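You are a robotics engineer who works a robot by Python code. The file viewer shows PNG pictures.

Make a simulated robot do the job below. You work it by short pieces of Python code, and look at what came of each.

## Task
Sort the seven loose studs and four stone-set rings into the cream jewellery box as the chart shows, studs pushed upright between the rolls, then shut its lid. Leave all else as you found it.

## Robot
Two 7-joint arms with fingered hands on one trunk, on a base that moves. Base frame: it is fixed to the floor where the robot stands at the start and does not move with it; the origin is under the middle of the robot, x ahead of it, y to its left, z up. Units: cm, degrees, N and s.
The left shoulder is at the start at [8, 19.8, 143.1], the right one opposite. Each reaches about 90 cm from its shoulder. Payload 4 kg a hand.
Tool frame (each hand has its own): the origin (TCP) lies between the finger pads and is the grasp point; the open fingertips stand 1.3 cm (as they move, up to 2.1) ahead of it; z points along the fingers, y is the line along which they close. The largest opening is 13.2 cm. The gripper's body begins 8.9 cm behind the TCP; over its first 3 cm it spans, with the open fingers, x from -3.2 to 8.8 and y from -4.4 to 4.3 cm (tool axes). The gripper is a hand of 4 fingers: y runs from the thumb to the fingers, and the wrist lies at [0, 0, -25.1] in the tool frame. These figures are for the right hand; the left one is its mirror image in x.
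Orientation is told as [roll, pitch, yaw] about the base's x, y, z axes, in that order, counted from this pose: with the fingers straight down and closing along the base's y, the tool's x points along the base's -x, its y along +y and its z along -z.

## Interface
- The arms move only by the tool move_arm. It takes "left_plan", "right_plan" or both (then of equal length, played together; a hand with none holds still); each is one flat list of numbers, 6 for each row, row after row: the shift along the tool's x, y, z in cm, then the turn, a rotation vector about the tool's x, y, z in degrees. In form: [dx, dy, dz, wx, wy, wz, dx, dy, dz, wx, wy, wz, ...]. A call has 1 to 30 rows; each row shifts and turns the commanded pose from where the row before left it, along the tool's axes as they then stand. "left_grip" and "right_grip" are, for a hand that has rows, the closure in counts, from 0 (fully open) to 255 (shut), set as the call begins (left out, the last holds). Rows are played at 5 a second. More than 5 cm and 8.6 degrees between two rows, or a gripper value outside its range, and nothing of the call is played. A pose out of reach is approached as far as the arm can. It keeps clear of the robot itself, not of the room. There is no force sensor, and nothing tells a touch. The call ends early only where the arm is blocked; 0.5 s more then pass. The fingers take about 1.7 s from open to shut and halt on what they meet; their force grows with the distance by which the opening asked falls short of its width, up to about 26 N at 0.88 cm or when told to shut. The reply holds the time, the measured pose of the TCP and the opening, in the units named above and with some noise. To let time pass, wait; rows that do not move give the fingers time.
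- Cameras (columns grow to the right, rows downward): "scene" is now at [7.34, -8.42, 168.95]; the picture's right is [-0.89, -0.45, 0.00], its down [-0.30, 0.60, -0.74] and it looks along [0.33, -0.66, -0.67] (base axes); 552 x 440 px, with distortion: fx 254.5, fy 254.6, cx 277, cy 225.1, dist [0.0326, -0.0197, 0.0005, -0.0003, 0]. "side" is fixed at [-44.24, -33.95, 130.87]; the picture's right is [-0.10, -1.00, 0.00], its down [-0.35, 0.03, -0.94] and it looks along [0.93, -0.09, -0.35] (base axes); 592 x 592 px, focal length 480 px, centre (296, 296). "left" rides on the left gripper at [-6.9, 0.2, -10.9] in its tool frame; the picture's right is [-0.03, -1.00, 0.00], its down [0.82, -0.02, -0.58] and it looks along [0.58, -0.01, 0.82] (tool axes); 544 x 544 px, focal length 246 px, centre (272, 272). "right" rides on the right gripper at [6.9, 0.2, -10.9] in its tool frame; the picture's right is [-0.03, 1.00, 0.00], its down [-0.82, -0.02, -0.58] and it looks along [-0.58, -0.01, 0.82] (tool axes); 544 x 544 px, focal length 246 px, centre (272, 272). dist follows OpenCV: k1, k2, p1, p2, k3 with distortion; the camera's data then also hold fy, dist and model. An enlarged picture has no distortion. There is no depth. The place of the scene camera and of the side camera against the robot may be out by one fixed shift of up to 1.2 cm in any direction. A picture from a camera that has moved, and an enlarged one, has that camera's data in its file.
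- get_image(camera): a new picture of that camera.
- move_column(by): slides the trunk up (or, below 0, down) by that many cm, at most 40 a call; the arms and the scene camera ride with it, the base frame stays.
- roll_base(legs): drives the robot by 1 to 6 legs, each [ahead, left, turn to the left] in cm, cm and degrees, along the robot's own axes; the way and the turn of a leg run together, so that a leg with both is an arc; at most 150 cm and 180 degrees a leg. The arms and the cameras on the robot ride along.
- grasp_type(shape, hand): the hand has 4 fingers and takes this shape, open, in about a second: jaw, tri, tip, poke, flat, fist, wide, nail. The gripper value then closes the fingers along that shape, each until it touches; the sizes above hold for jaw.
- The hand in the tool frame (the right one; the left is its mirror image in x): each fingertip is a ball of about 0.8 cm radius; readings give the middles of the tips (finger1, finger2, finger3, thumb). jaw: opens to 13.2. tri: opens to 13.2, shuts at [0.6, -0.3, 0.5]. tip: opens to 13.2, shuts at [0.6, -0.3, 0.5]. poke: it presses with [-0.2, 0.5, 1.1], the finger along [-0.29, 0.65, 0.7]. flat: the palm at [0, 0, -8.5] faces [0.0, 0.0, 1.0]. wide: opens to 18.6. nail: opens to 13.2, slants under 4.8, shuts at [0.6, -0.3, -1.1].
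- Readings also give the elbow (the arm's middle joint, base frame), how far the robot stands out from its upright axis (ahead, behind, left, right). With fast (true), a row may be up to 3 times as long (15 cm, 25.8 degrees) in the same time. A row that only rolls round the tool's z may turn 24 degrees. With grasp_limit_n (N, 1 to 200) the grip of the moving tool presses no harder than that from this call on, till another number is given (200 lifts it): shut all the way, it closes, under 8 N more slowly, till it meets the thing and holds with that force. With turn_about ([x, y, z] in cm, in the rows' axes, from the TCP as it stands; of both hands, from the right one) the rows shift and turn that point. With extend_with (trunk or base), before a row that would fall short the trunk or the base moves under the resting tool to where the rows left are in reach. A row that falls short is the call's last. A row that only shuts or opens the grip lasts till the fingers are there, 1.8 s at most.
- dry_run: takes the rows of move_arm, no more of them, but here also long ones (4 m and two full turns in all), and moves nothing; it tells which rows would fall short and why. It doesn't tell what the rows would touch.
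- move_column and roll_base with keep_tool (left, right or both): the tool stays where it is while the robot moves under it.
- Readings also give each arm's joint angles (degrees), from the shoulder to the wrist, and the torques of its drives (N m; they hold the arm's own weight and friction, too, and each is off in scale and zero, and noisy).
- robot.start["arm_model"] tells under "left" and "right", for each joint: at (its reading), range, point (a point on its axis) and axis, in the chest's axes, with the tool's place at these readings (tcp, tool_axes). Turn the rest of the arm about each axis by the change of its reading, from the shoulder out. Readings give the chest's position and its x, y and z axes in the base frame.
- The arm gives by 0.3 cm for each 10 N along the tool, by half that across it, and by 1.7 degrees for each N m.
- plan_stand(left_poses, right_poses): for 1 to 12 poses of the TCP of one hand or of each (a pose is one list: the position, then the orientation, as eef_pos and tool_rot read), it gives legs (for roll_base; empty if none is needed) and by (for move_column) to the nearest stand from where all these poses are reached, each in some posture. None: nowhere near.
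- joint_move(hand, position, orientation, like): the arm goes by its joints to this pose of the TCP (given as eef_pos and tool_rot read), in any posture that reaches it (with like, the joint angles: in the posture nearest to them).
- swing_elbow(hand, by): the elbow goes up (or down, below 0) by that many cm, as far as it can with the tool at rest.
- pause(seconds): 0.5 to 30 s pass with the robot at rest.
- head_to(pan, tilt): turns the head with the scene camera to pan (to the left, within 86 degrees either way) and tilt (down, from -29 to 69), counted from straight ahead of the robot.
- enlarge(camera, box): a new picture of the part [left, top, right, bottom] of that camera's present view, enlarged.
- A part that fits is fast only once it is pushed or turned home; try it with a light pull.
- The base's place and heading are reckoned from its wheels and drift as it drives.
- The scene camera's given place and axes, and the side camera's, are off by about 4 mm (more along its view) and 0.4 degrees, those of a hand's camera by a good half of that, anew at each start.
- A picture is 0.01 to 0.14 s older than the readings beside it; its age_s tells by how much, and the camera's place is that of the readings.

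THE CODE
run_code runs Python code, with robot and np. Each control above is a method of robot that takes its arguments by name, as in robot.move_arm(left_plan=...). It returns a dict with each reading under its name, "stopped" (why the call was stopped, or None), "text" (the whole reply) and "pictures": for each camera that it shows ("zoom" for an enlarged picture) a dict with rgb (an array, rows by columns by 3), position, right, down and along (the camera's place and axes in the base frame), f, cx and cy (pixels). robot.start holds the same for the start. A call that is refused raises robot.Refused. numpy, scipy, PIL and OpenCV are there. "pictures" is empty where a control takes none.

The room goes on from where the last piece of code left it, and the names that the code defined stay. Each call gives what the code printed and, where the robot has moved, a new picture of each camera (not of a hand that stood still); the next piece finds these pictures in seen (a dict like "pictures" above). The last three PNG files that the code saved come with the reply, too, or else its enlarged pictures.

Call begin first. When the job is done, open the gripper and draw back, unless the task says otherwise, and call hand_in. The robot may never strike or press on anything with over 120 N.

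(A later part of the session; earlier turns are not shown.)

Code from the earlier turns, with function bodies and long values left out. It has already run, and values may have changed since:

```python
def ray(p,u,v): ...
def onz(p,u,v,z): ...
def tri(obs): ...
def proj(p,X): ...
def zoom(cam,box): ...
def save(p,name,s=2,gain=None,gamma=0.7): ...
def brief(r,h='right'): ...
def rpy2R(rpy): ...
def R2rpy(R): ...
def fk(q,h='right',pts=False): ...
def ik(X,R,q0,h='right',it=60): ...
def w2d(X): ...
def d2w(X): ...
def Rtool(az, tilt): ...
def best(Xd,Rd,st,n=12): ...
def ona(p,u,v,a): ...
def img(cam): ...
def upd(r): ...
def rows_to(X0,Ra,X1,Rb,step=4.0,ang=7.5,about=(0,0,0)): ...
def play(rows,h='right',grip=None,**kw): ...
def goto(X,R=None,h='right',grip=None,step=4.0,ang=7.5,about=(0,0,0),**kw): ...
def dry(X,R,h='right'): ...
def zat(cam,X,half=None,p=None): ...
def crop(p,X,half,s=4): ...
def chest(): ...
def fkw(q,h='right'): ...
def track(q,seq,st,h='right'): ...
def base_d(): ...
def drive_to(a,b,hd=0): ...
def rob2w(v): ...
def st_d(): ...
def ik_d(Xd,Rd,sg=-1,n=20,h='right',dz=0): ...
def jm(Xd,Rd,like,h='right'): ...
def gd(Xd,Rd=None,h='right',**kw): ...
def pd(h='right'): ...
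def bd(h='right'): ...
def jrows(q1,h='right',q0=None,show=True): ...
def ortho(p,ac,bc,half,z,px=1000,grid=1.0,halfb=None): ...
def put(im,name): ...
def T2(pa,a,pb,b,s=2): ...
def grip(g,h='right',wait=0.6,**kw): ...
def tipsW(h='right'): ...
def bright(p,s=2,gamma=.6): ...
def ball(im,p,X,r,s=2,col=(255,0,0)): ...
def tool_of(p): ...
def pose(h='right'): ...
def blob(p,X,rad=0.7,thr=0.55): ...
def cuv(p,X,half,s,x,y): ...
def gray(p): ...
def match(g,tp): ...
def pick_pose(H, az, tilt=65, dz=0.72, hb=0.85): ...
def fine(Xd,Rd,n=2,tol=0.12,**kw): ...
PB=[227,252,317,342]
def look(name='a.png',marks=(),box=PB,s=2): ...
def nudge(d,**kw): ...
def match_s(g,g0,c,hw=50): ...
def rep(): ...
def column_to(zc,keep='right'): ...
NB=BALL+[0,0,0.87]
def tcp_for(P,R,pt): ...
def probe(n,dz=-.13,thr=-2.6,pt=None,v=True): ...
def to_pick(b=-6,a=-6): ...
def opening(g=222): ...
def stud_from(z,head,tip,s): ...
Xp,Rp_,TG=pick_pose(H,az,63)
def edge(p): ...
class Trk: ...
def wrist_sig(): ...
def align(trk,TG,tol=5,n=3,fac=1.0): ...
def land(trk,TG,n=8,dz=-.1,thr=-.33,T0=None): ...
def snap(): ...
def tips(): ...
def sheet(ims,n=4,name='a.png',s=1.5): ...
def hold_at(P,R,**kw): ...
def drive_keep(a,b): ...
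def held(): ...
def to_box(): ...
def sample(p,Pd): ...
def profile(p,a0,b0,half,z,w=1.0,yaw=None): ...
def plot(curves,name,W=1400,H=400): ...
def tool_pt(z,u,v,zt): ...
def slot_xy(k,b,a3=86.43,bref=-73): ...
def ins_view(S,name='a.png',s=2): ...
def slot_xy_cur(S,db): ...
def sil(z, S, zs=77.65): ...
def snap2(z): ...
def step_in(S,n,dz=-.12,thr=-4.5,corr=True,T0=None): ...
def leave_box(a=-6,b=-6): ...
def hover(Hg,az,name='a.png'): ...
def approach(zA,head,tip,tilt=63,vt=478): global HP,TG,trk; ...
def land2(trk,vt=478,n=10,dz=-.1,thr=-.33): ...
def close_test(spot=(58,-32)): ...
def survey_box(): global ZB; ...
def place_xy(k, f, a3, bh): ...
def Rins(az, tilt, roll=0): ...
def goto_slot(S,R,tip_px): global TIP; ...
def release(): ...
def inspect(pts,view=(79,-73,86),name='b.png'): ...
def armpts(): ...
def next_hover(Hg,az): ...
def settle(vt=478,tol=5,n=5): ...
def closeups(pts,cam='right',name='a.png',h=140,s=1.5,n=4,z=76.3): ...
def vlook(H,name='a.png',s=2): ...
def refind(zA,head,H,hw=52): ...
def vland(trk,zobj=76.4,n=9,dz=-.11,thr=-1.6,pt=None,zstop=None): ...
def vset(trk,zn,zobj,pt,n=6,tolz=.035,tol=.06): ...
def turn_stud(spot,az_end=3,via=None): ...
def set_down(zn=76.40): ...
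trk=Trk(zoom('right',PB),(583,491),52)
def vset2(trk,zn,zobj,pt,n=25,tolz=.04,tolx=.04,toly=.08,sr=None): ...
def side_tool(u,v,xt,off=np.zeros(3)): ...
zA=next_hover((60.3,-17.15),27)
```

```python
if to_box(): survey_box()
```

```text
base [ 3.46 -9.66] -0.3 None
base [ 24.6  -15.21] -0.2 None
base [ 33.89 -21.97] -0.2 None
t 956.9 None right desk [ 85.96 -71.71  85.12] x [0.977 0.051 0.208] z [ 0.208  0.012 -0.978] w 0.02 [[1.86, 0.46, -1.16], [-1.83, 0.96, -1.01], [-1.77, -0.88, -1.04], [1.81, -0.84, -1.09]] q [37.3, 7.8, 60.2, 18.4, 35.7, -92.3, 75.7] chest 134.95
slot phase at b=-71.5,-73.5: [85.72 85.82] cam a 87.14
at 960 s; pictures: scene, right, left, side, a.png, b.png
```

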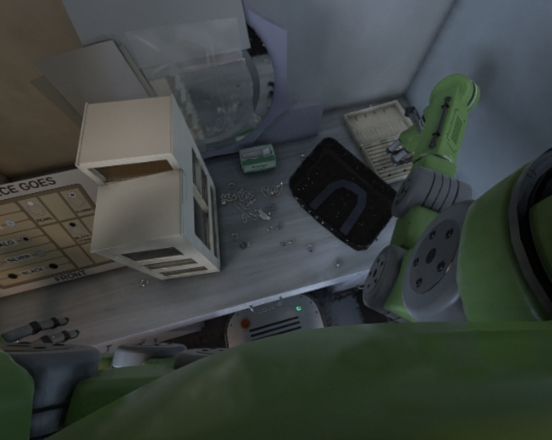

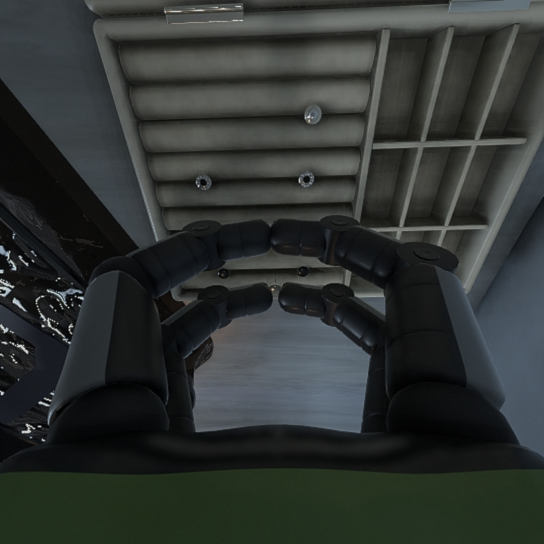

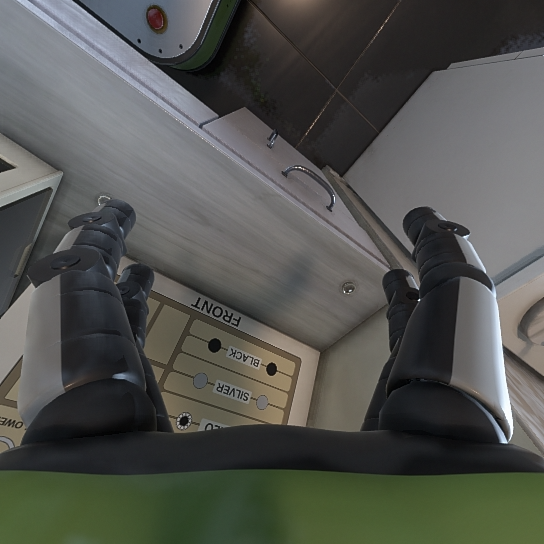

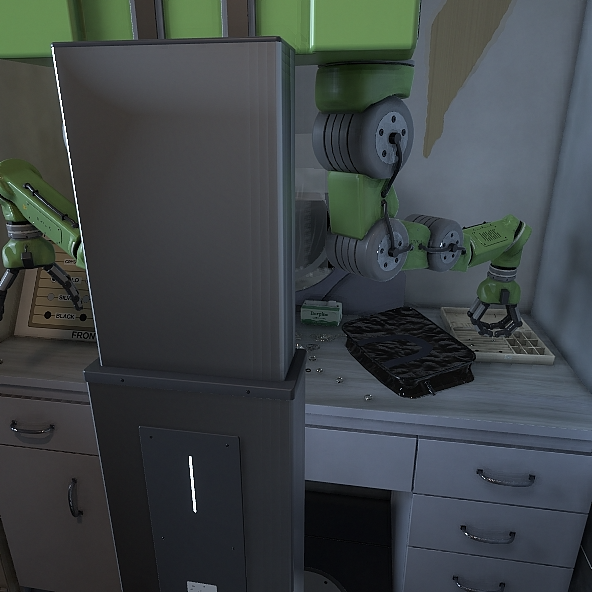

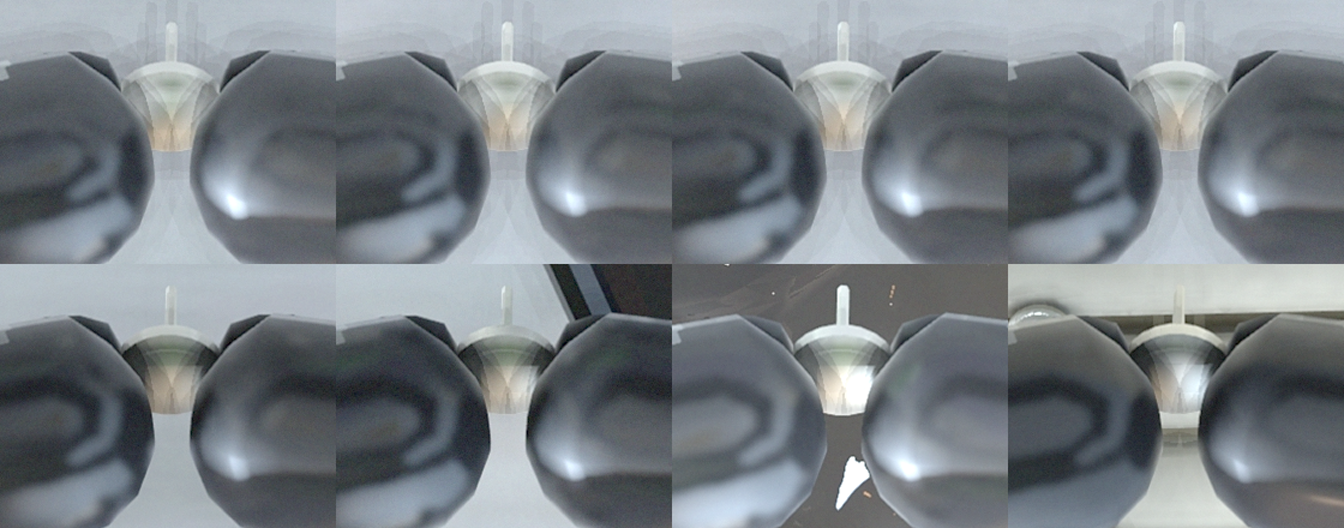

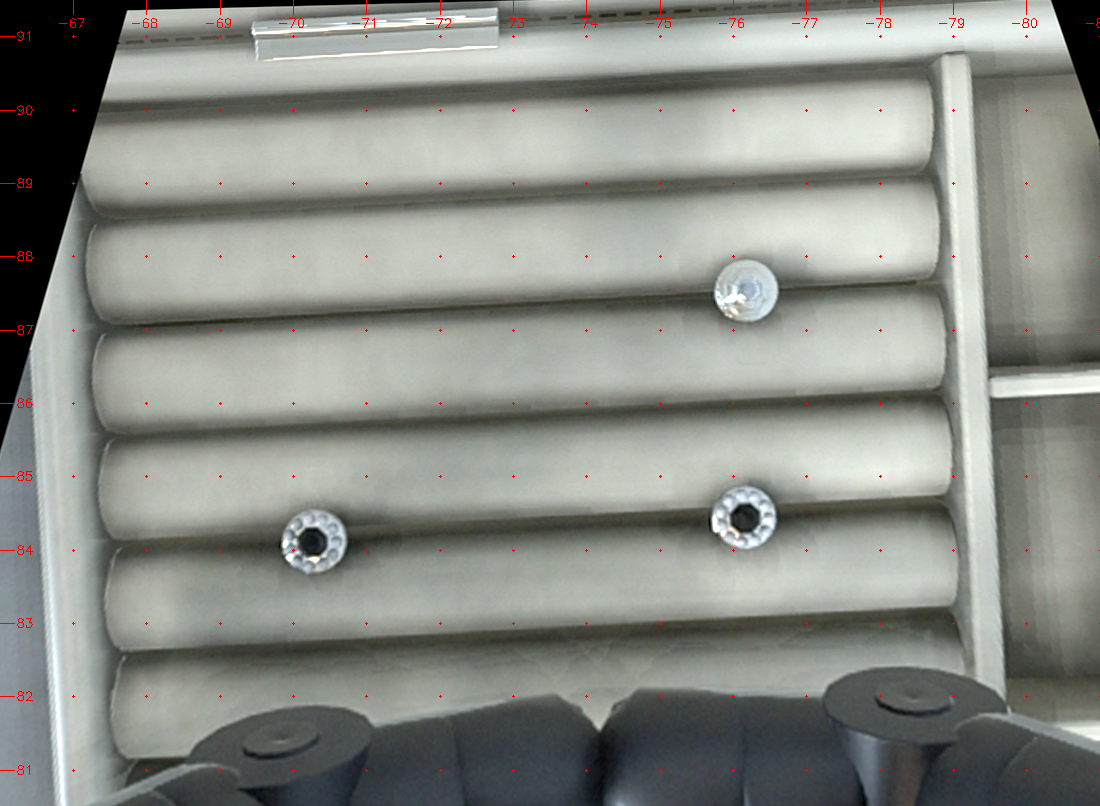

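```python
S=place_xy(6,0.76,85.80,-76.14);print(S)
goto_slot(S,Rins(3.3,4,-2.5),(292.5,160))
T0=step_in(S,8)
```

```text
[ 81.41286857 -76.36229253]
TIP [-1.74  0.17  0.68] left finger dz at 3cm -0.13
t 962.7 None right desk [ 83.15 -75.99  79.46] x [0.995 0.058 0.075] z [ 0.078 -0.041 -0.996] w 0.02 [[1.86, 0.46, -1.16], [-1.83, 0.96, -1.01], [-1.77, -0.88, -1.04], [1.81, -0.84, -1.09]] q [39.7, 14.7, 53.9, 19.5, 32.0, -100.1, 77.3] chest 128.12
0 tip [ 81.59 -76.29  78.49] err -0.08 [0.1  0.11] dT [-0.4   0.43  0.14 -0.08  0.2 ] 0.2
1 tip [ 81.37 -76.2   78.31] err 0.09 [0.05 0.06] dT [ 0.39  0.02  0.04 -0.09  0.07] 0.5
2 tip [ 81.28 -76.21  78.33] err 0.02 [-0.11 -0.11] dT [ 0.34  0.18 -0.28  0.04 -0.02] 0.2
3 tip [ 81.29 -76.37  78.13] err 0.1 [-0.03 -0.03] dT [ 0.1  -0.11 -0.35 -0.03  0.01] -0.4
4 tip [ 81.49 -76.26  78.01] err 0.01 [0.09 0.09] dT [ 0.21 -0.11 -0.04 -0.07 -0.02] 0.1
5 tip [ 81.51 -76.29  78.02] err -0.01 [0.08 0.09] dT [ 0.46 -0.13 -0.47 -0.11  0.01] -0.1
6 tip [ 81.22 -76.21  77.77] err 0.13 [-0.06 -0.05] dT [-0.15  0.04  0.04 -0.01 -0.03] -0.1
7 tip [ 81.39 -76.34  77.82] err 0.02 [0. 0.] dT [ 0.02  0.18 -0.35  0.01  0.  ] -0.2
at 967 s; pictures: scene, right, side, a.png
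```

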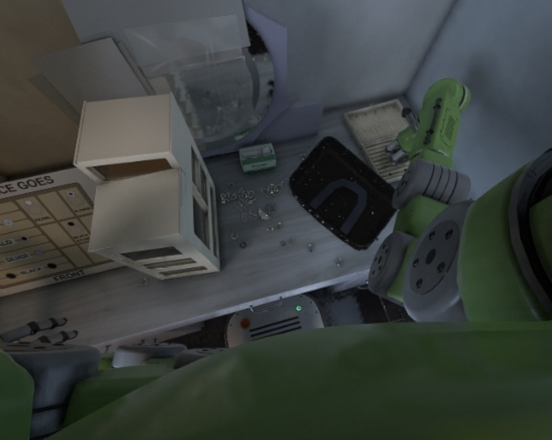

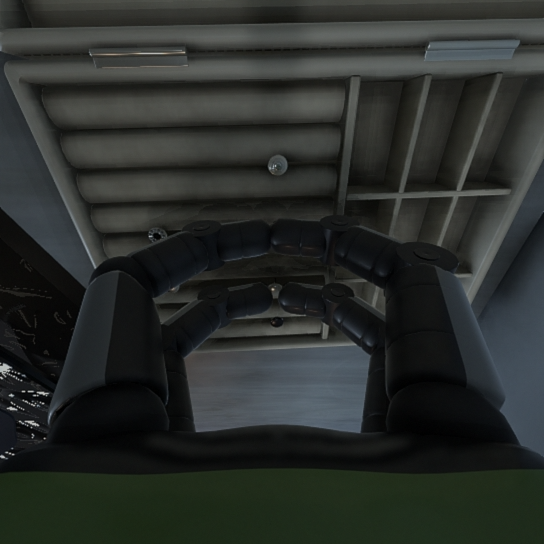

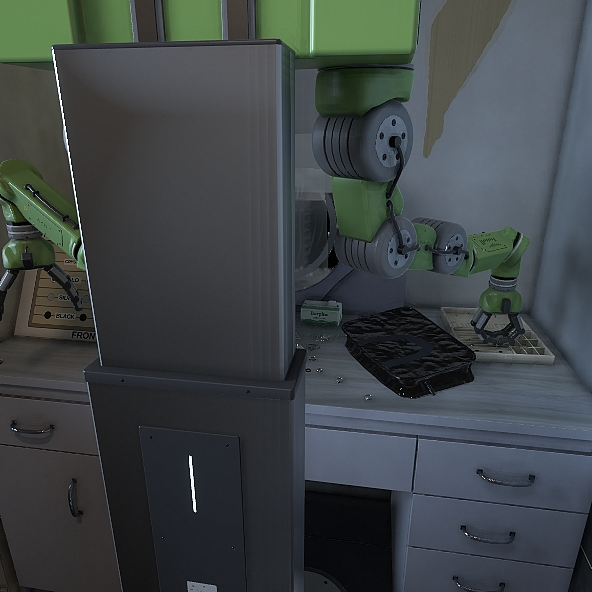

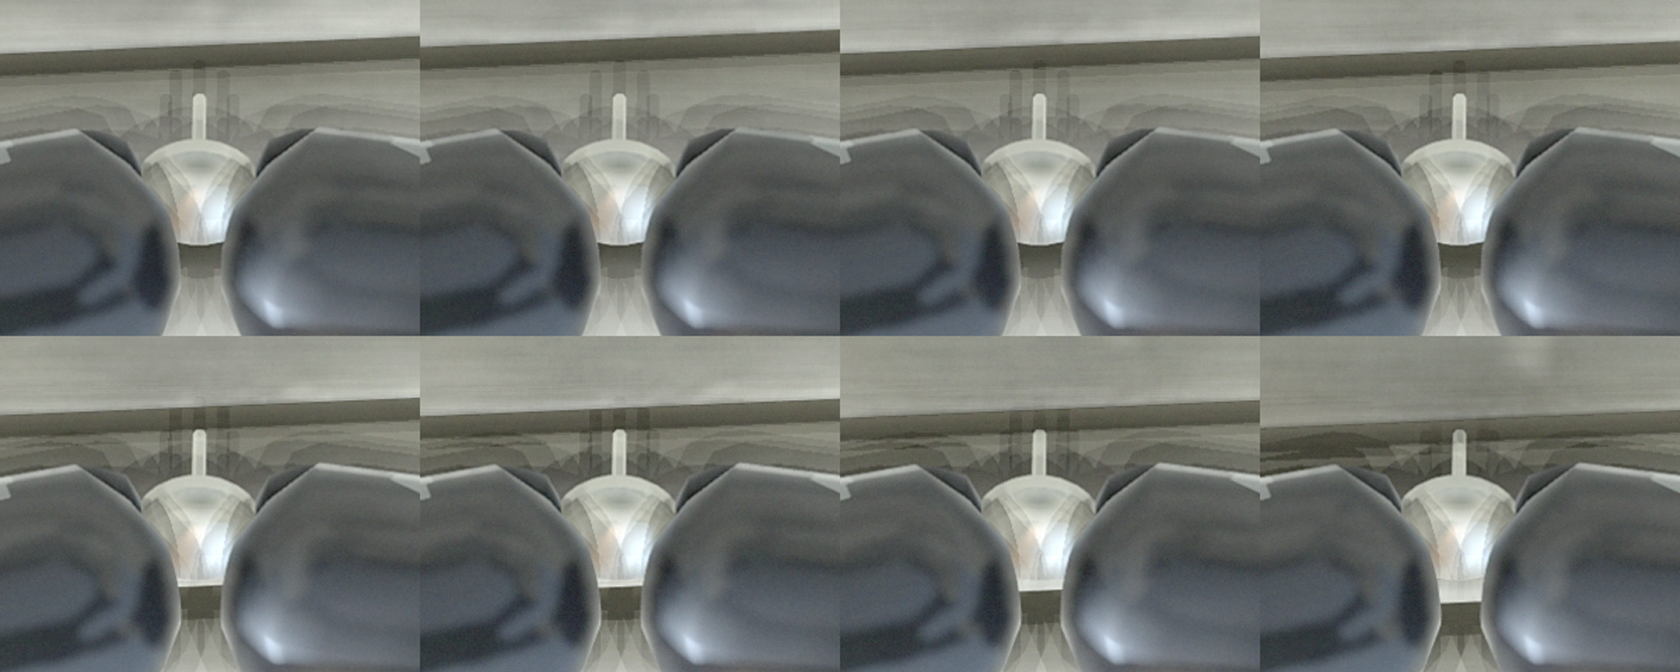

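```python
T0=step_in(S,12,dz=-.11,T0=T0,thr=-3.5)
```

```text
0 tip [ 81.29 -76.34  77.5 ] err 0.09 [-0.03 -0.03] dT [-0.43  0.2   0.   -0.05 -0.02] -0.2
1 tip [ 81.3  -76.24  77.55] err -0.03 [-0.13 -0.14] dT [-0.35 -0.53 -0.06 -0.11  0.01] -0.9
2 tip [ 81.43 -76.17  77.29] err 0.07 [0.1 0.1] dT [ 0.21 -0.18 -0.32 -0.05 -0.01] -0.3
3 tip [ 81.34 -76.17  77.15] err 0.12 [0.06 0.06] dT [-0.23 -0.8  -0.54 -0.08 -0.04] -1.6
4 tip [ 81.27 -76.25  77.18] err 0.03 [-0.11 -0.1 ] dT [-1.03 -0.88 -0.34 -0.05 -0.14] -2.2
5 tip [ 81.44 -76.13  77.06] err 0.17 [0.08 0.35] dT [-1.02 -1.43 -1.13 -0.1  -0.31] -3.6
at 970 s; pictures: scene, right, side, a.png
```

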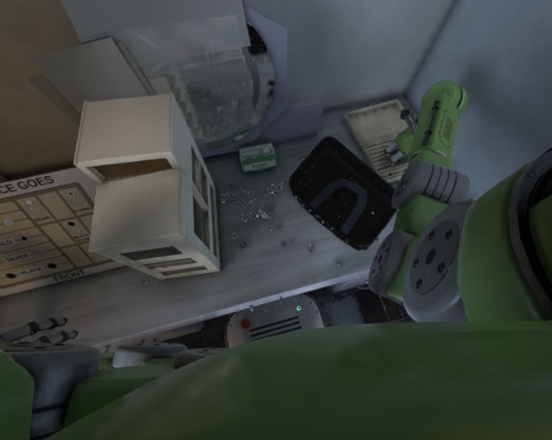

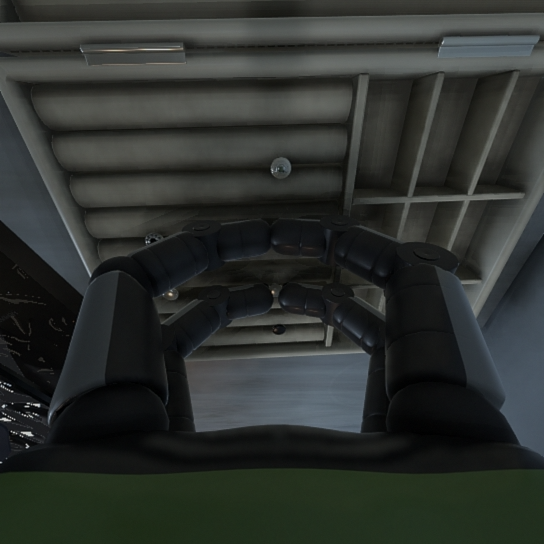

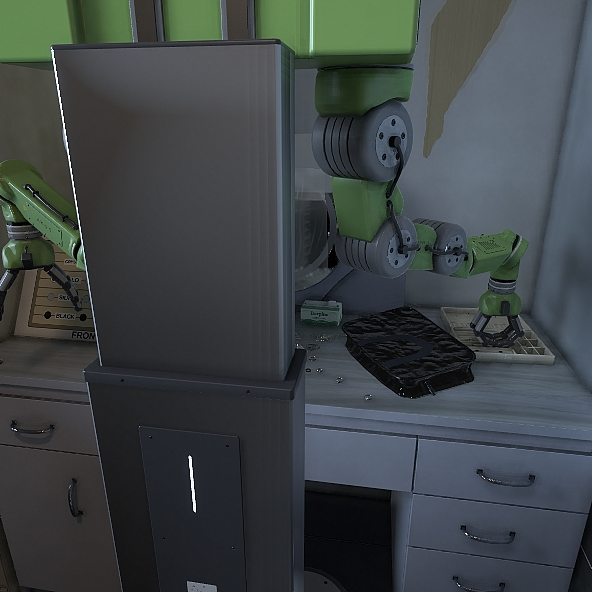

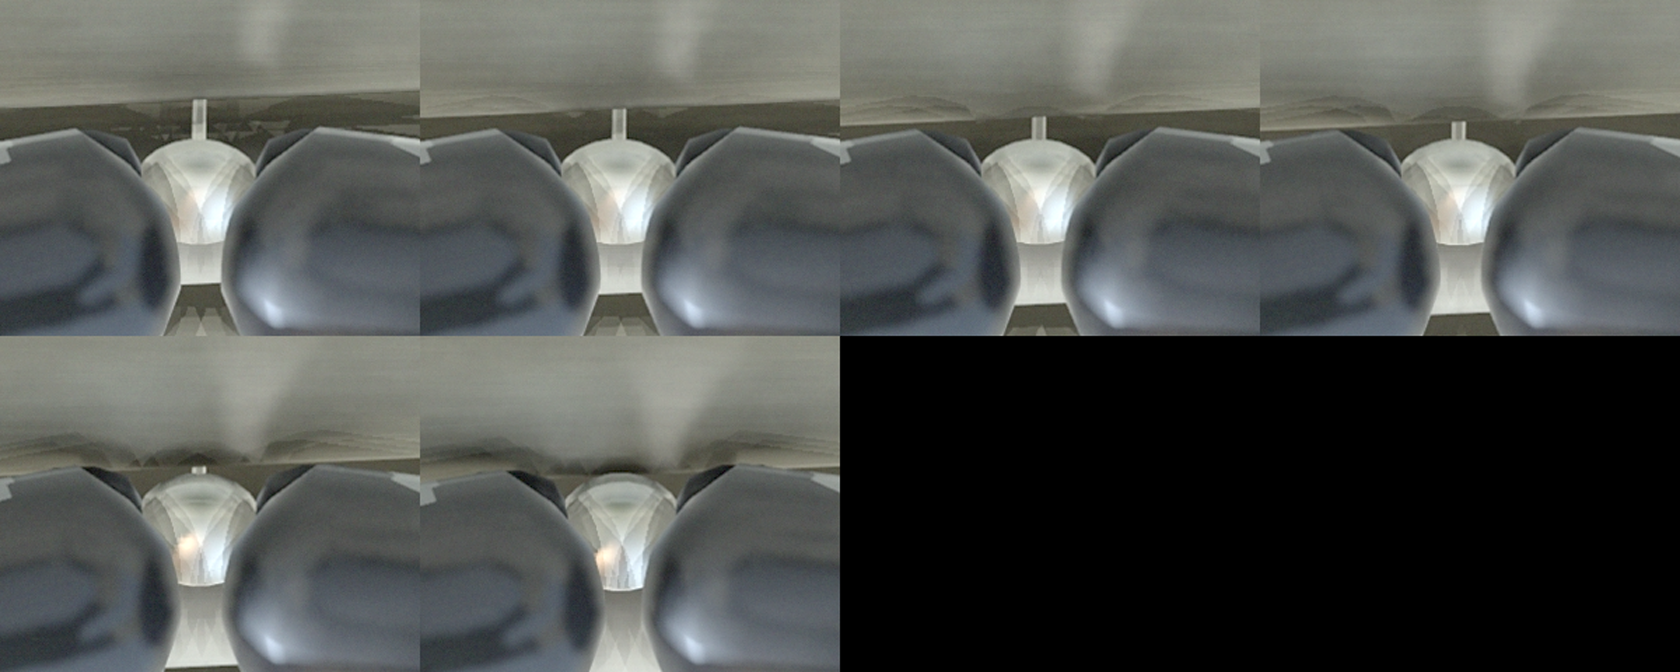

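```python
ims=release()
inspect([(81.4,-76.2),(81.05,-70.45),(84.45,-76.14)],view=(80,-74,88))
gd((80,-80,88),Rtool(3,25));grip(255,wait=.5,grasp_limit_n=200)
PC=img('right');zc=zoom('right',[150,40,400,290]);put(ortho(zc,84,-82,9,78.5,1000,halfb=9),'a.png');bd()
```

```text
view from [2.1 5.1]
view from [ 3.  -9.3]
view from [-5.6  5. ]
t 982.0 None right desk [ 80.01 -79.98  87.86] x [0.906 0.049 0.42 ] z [ 0.42   0.022 -0.907] w 0.01 [[1.78, 0.42, -1.13], [-1.84, 0.53, -0.98], [-1.83, -0.52, -1.13], [1.76, -0.62, -1.13]] q [53.9, -0.1, 72.0, 27.1, 53.1, -103.0, 65.6] chest 127.93
at 982 s; pictures: scene, right, side, b.png, a.png
```

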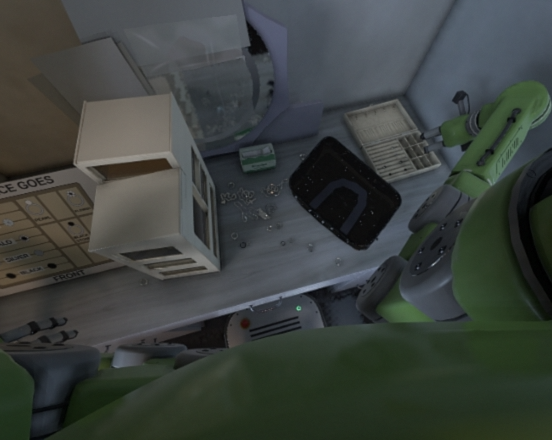

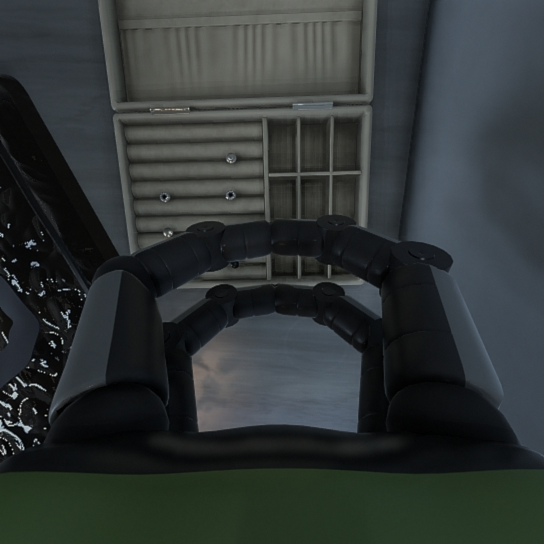

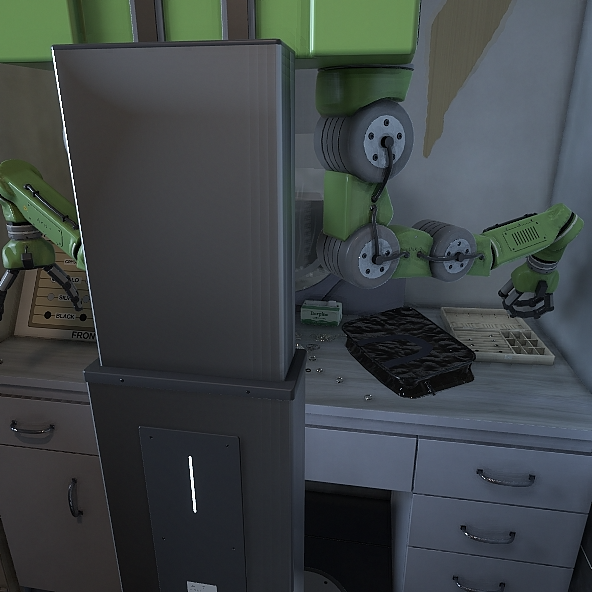

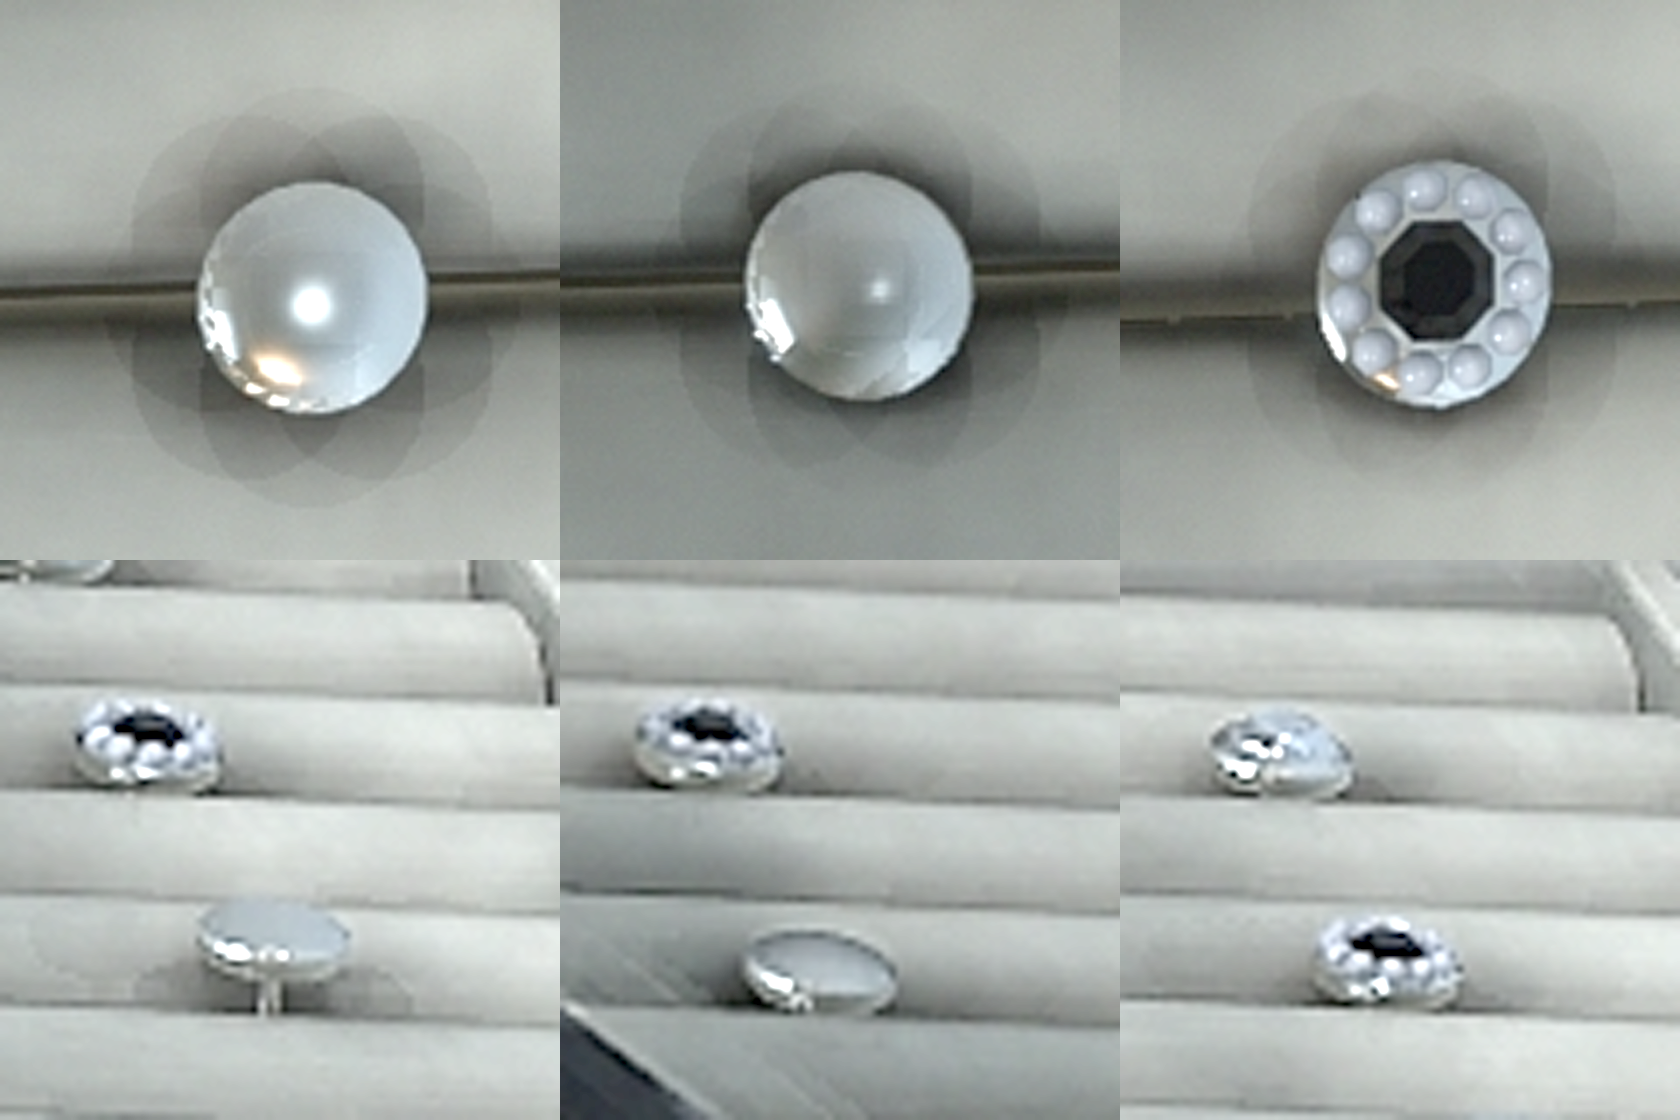

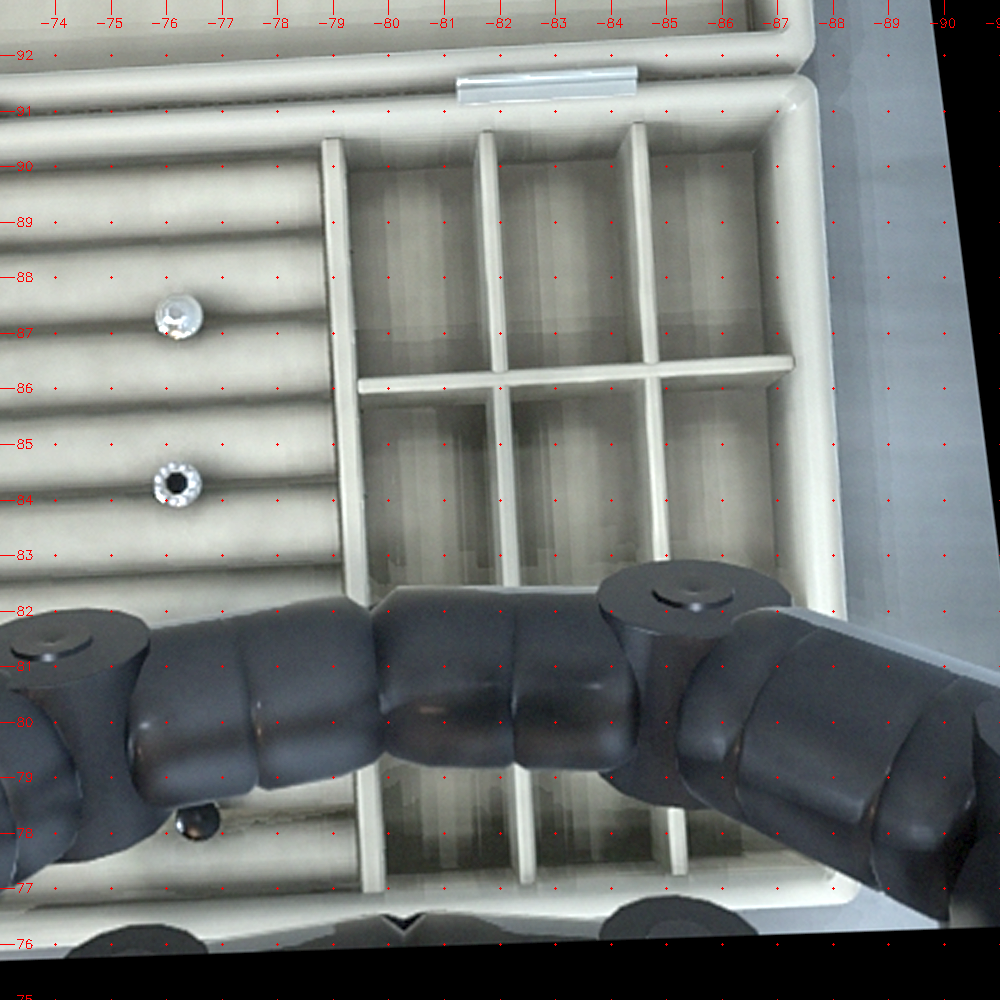

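```python
for uv in ((432,0),(415,130),(400,240)): print('wall',w2d(onz(PC,*uv,76.0)).round(1))
grip(250,wait=.5)
Rp=Rins(3.3,7,-2)
gd(tcp_for((81.4,-76.3,82),Rp,NB),Rp,step=2)
fine(tcp_for((81.4,-76.3,80.2),Rp,NB),Rp,step=1)
z=zoom('right',[227,225,317,315]);put(bright(z,2),'a.png');X,R=tool_of(z);print(w2d(X+R@NB),proj(z,d2w((81.4,-76.3,78.4)))*2)
```

```text
wall [100.9 -92.7  76. ]
wall [ 90.8 -92.6  76. ]
wall [ 80.8 -92.5  76. ]
[ 81.64147733 -76.17025719  80.07191514] [593.94887014 629.30807245]
at 986 s; pictures: scene, right, side, a.png
```

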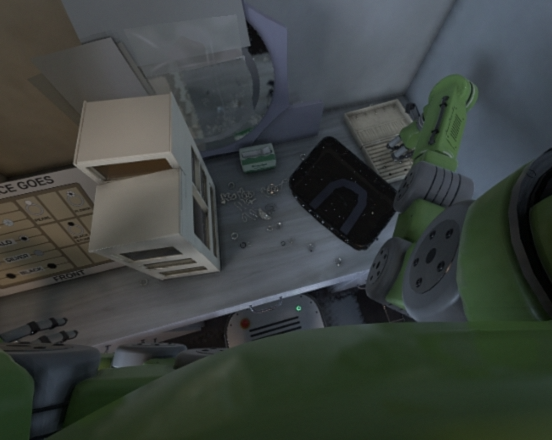

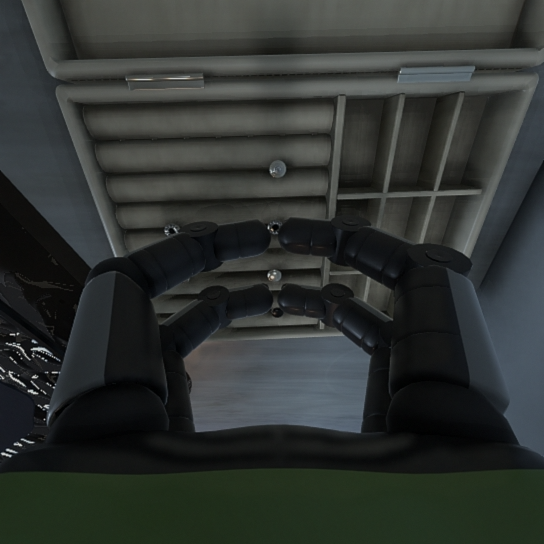

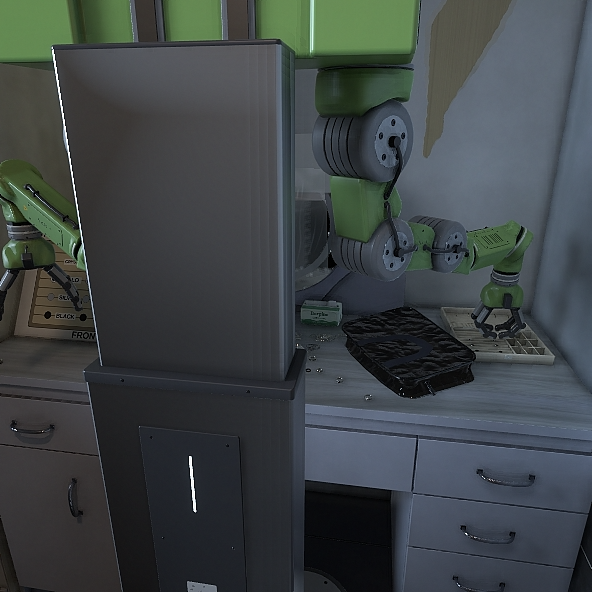

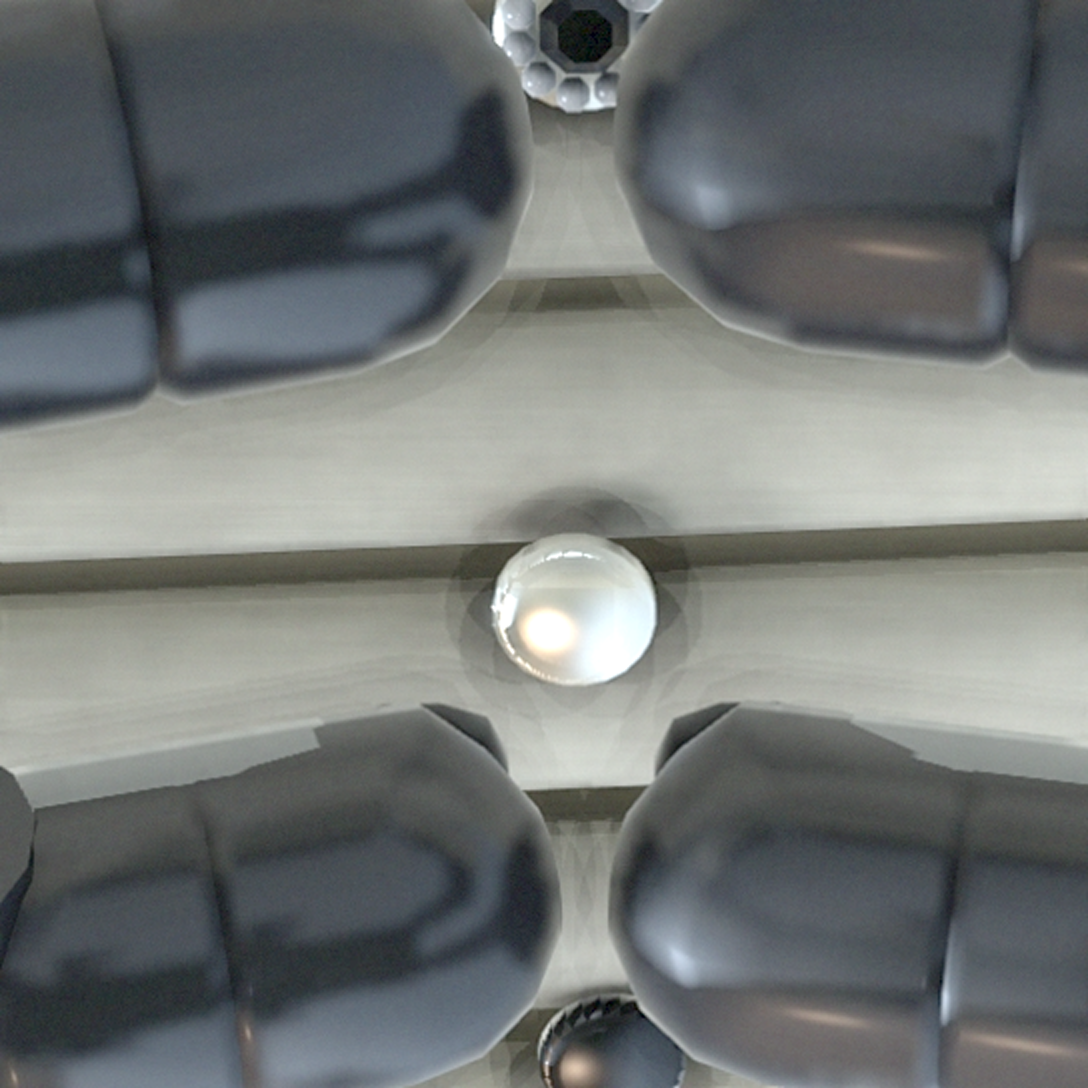

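```python
Hs=w2d(onz(z,575/2,608/2,78.35));print(Hs)
grip(255,wait=.8,grasp_limit_n=6)
def press_at(Hs,Rp,z0=78.85,thr=-3.0,n=12,zmin=77.9):
    fine(tcp_for((Hs[0],Hs[1],z0),Rp,NB),Rp,step=.5)
    Ts=[wrist_sig()];ims=[]
    for i in range(n):
        X,R=pd();N=X+R@NB;e=np.array(Hs[:2])-N[:2]
        nudge((*(np.clip(e*.6,-.1,.1) if N[2]>78.6 else (0,0)),-.1));z=zoom('right',PB);X,R=tool_of(z);N=w2d(X+R@NB)
        d=wrist_sig()-np.median(Ts[:3],axis=0);Ts.append(wrist_sig());ims.append(snap2(z));print(N.round(2),d.round(2),round(d[:3].sum(),1))
        if d[:3].sum()<thr or N[2]<zmin:break
    sheet(ims,4,s=1.2)
    X,R=pd();gd(X+[0,0,.8],R,step=.4);gd(X+[0,0,3],R,step=1)
press_at(Hs,Rp)
inspect([(81.4,-76.2),(81.05,-70.45),(84.45,-76.14)],view=(80,-74,88))
```

```text
[ 81.4962322  -76.20159446  78.35      ]
[ 81.5  -76.33  78.9 ] [ 0.17  0.15  0.   -0.06  0.18] 0.3
[ 81.41 -76.24  78.85] [-0.73  0.41 -0.05 -0.09  0.06] -0.4
[ 81.49 -76.17  78.65] [ 0.06  0.28  0.15 -0.05  0.05] 0.5
[ 81.49 -76.26  78.55] [ 0.06  0.58  0.28 -0.02  0.06] 0.9
[ 81.49 -76.25  78.49] [-0.33  0.24  0.07 -0.05  0.06] -0.0
[ 81.55 -76.13  78.36] [-0.17  0.27 -0.26 -0.01  0.05] -0.2
[ 81.64 -76.04  78.29] [-0.56  0.42  0.   -0.03  0.02] -0.1
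[ 81.56 -76.14  78.15] [ 0.01  0.45 -0.04 -0.02  0.01] 0.4
[ 81.63 -76.35  78.2 ] [-0.24 -0.35 -0.25  0.   -0.07] -0.8
[ 81.78 -76.14  78.1 ] [-0.25  0.2  -0.1   0.02 -0.06] -0.2
[ 81.79 -76.16  78.07] [-0.51 -0.77 -0.42 -0.18 -0.02] -1.7
[ 81.64 -76.1   78.07] [-1.95 -2.54 -1.04  0.05 -0.01] -5.5
view from [3. 6.]
view from [ 3.9 -8.5]
view from [-4.7  5.9]
at 999 s; pictures: scene, right, side, a.png, b.png
```

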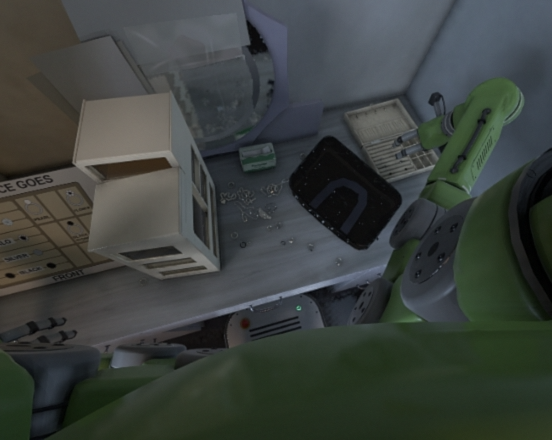

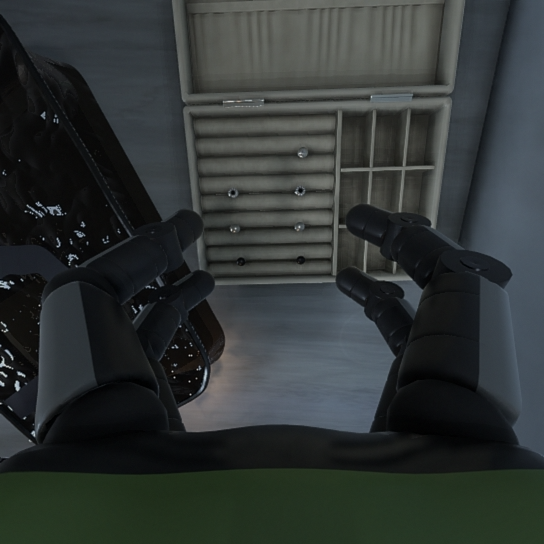

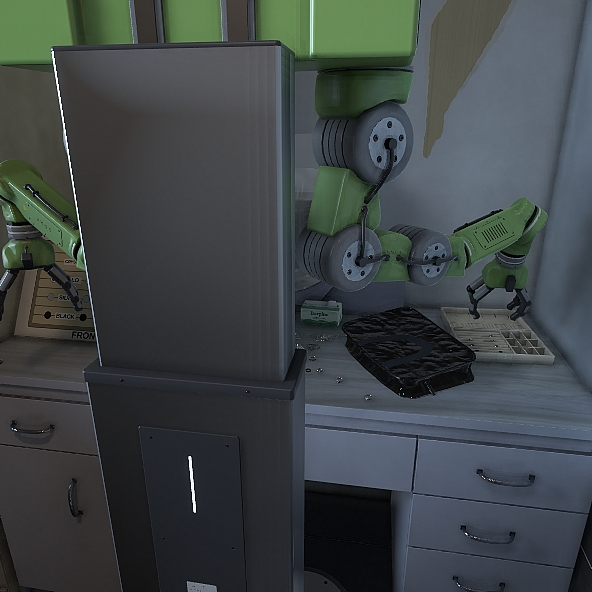

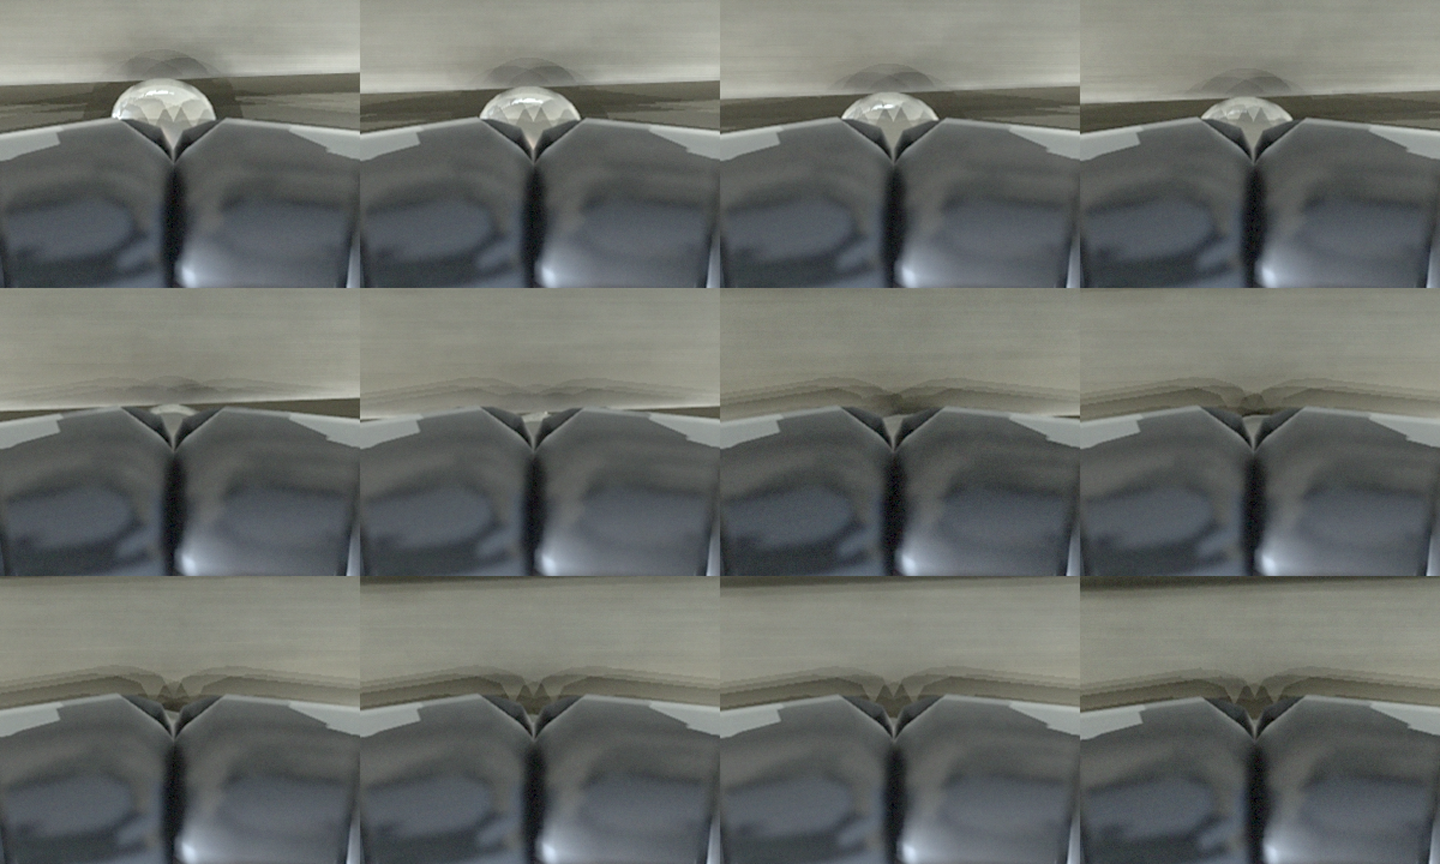

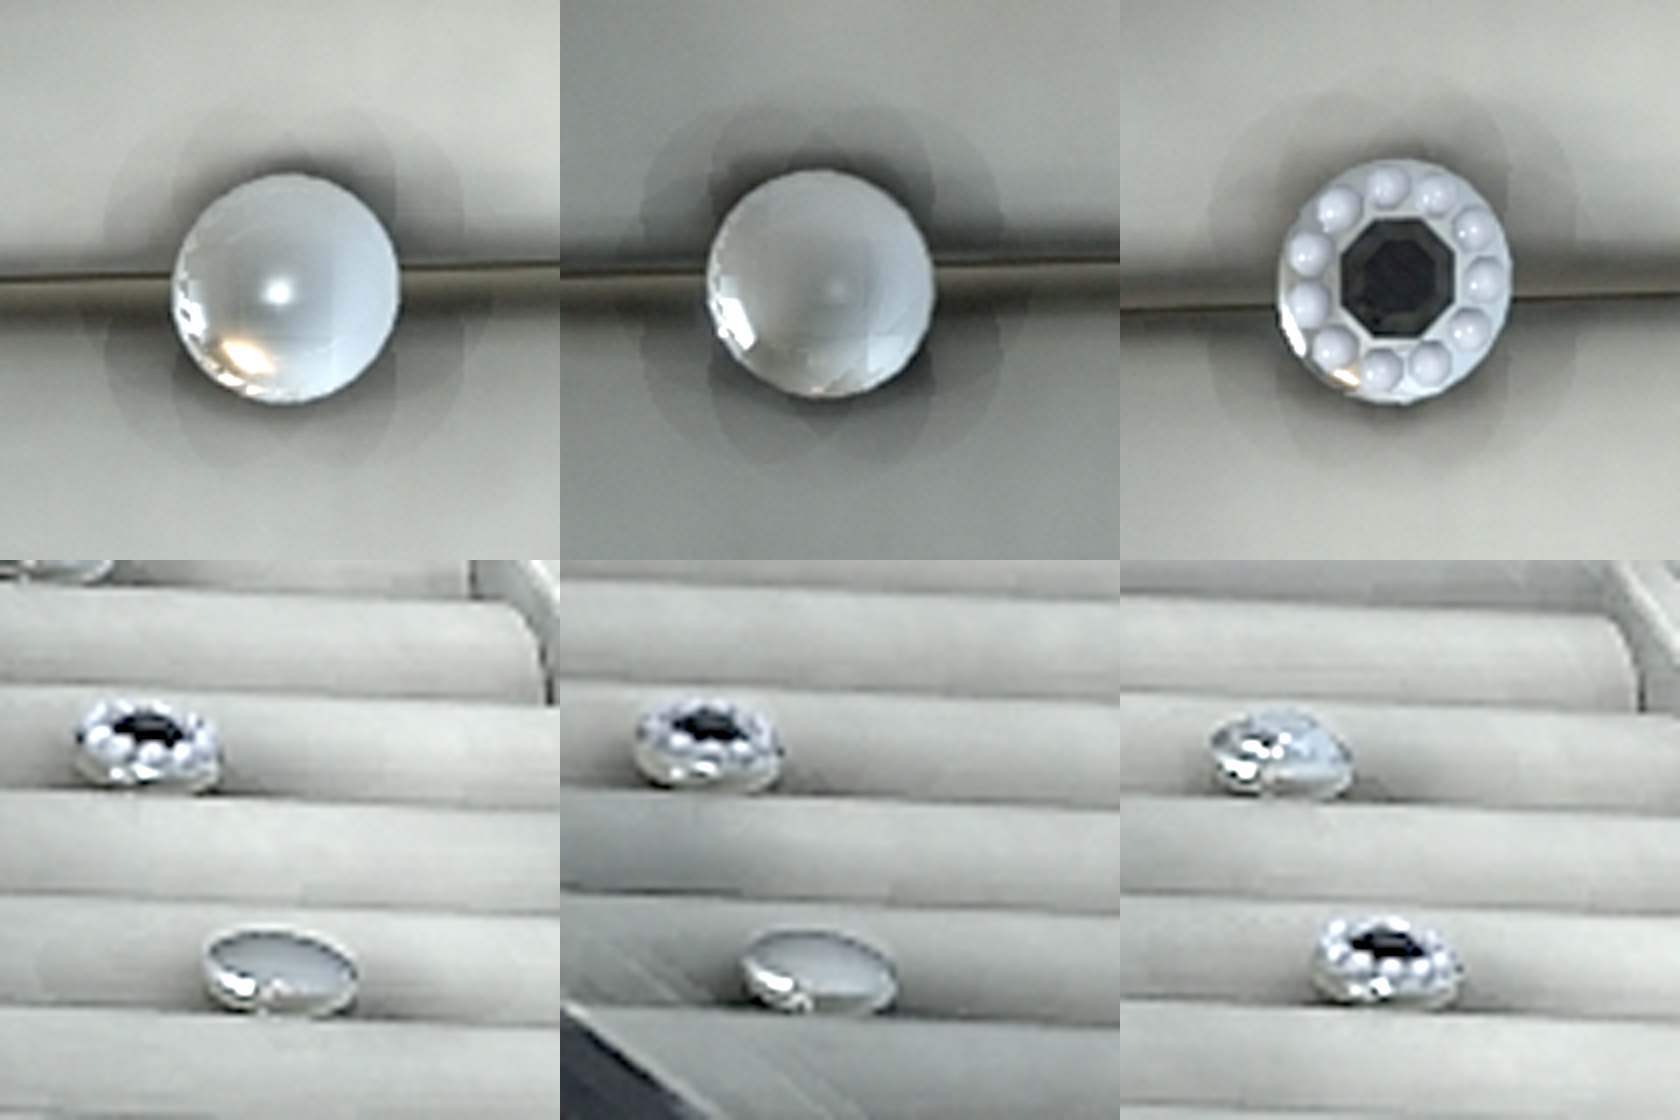

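```python
def to_stand(a,b):
    X,R=pd();gd([X[0],X[1],max(X[2],88)],R);az=np.degrees(np.arctan2(R[1,0],R[0,0]))
    if abs(az)>100:
        gd((84,-66,90),Rtool(178,0));column_to(135);gd((85,-52,90),Rtool(178,0))
    else:
        gd((84,-66,90),Rtool(0,15));column_to(135);gd((86,-52,90),Rtool(0,10))
    drive_to(24,-15);drive_to(a,b)
to_stand(6,-8);column_to(131);opening(200)
gd((55,-40,88),Rtool(85,2));gd((53,-44,84),Rtool(166,2));gd((53.2,-44.5,81),Rtool(166,2),step=1.5);bd()
z=zoom('right',[212,190,332,310]);put(bright(z,2),'a.png');put(ortho(z,56,-45,2.5,76.2,800),'b.png')
```

```text
base [ 24.4  -15.14] 0.0 None
base [ 4.91 -8.01] -0.4 None
t 1018.2 None right desk [ 53.23 -44.49  80.88] x [-0.969  0.245  0.035] z [-0.033  0.01  -0.999] w 2.83 [[1.8, 2.17, -0.98], [-1.72, 2.18, -1.03], [-1.84, -2.2, -1.09], [1.8, -2.23, -1.06]] q [22.5, -5.4, 52.4, 51.1, 43.3, -124.6, -55.0] chest 130.98
at 1018 s; pictures: scene, right, left, side, a.png, b.png
```

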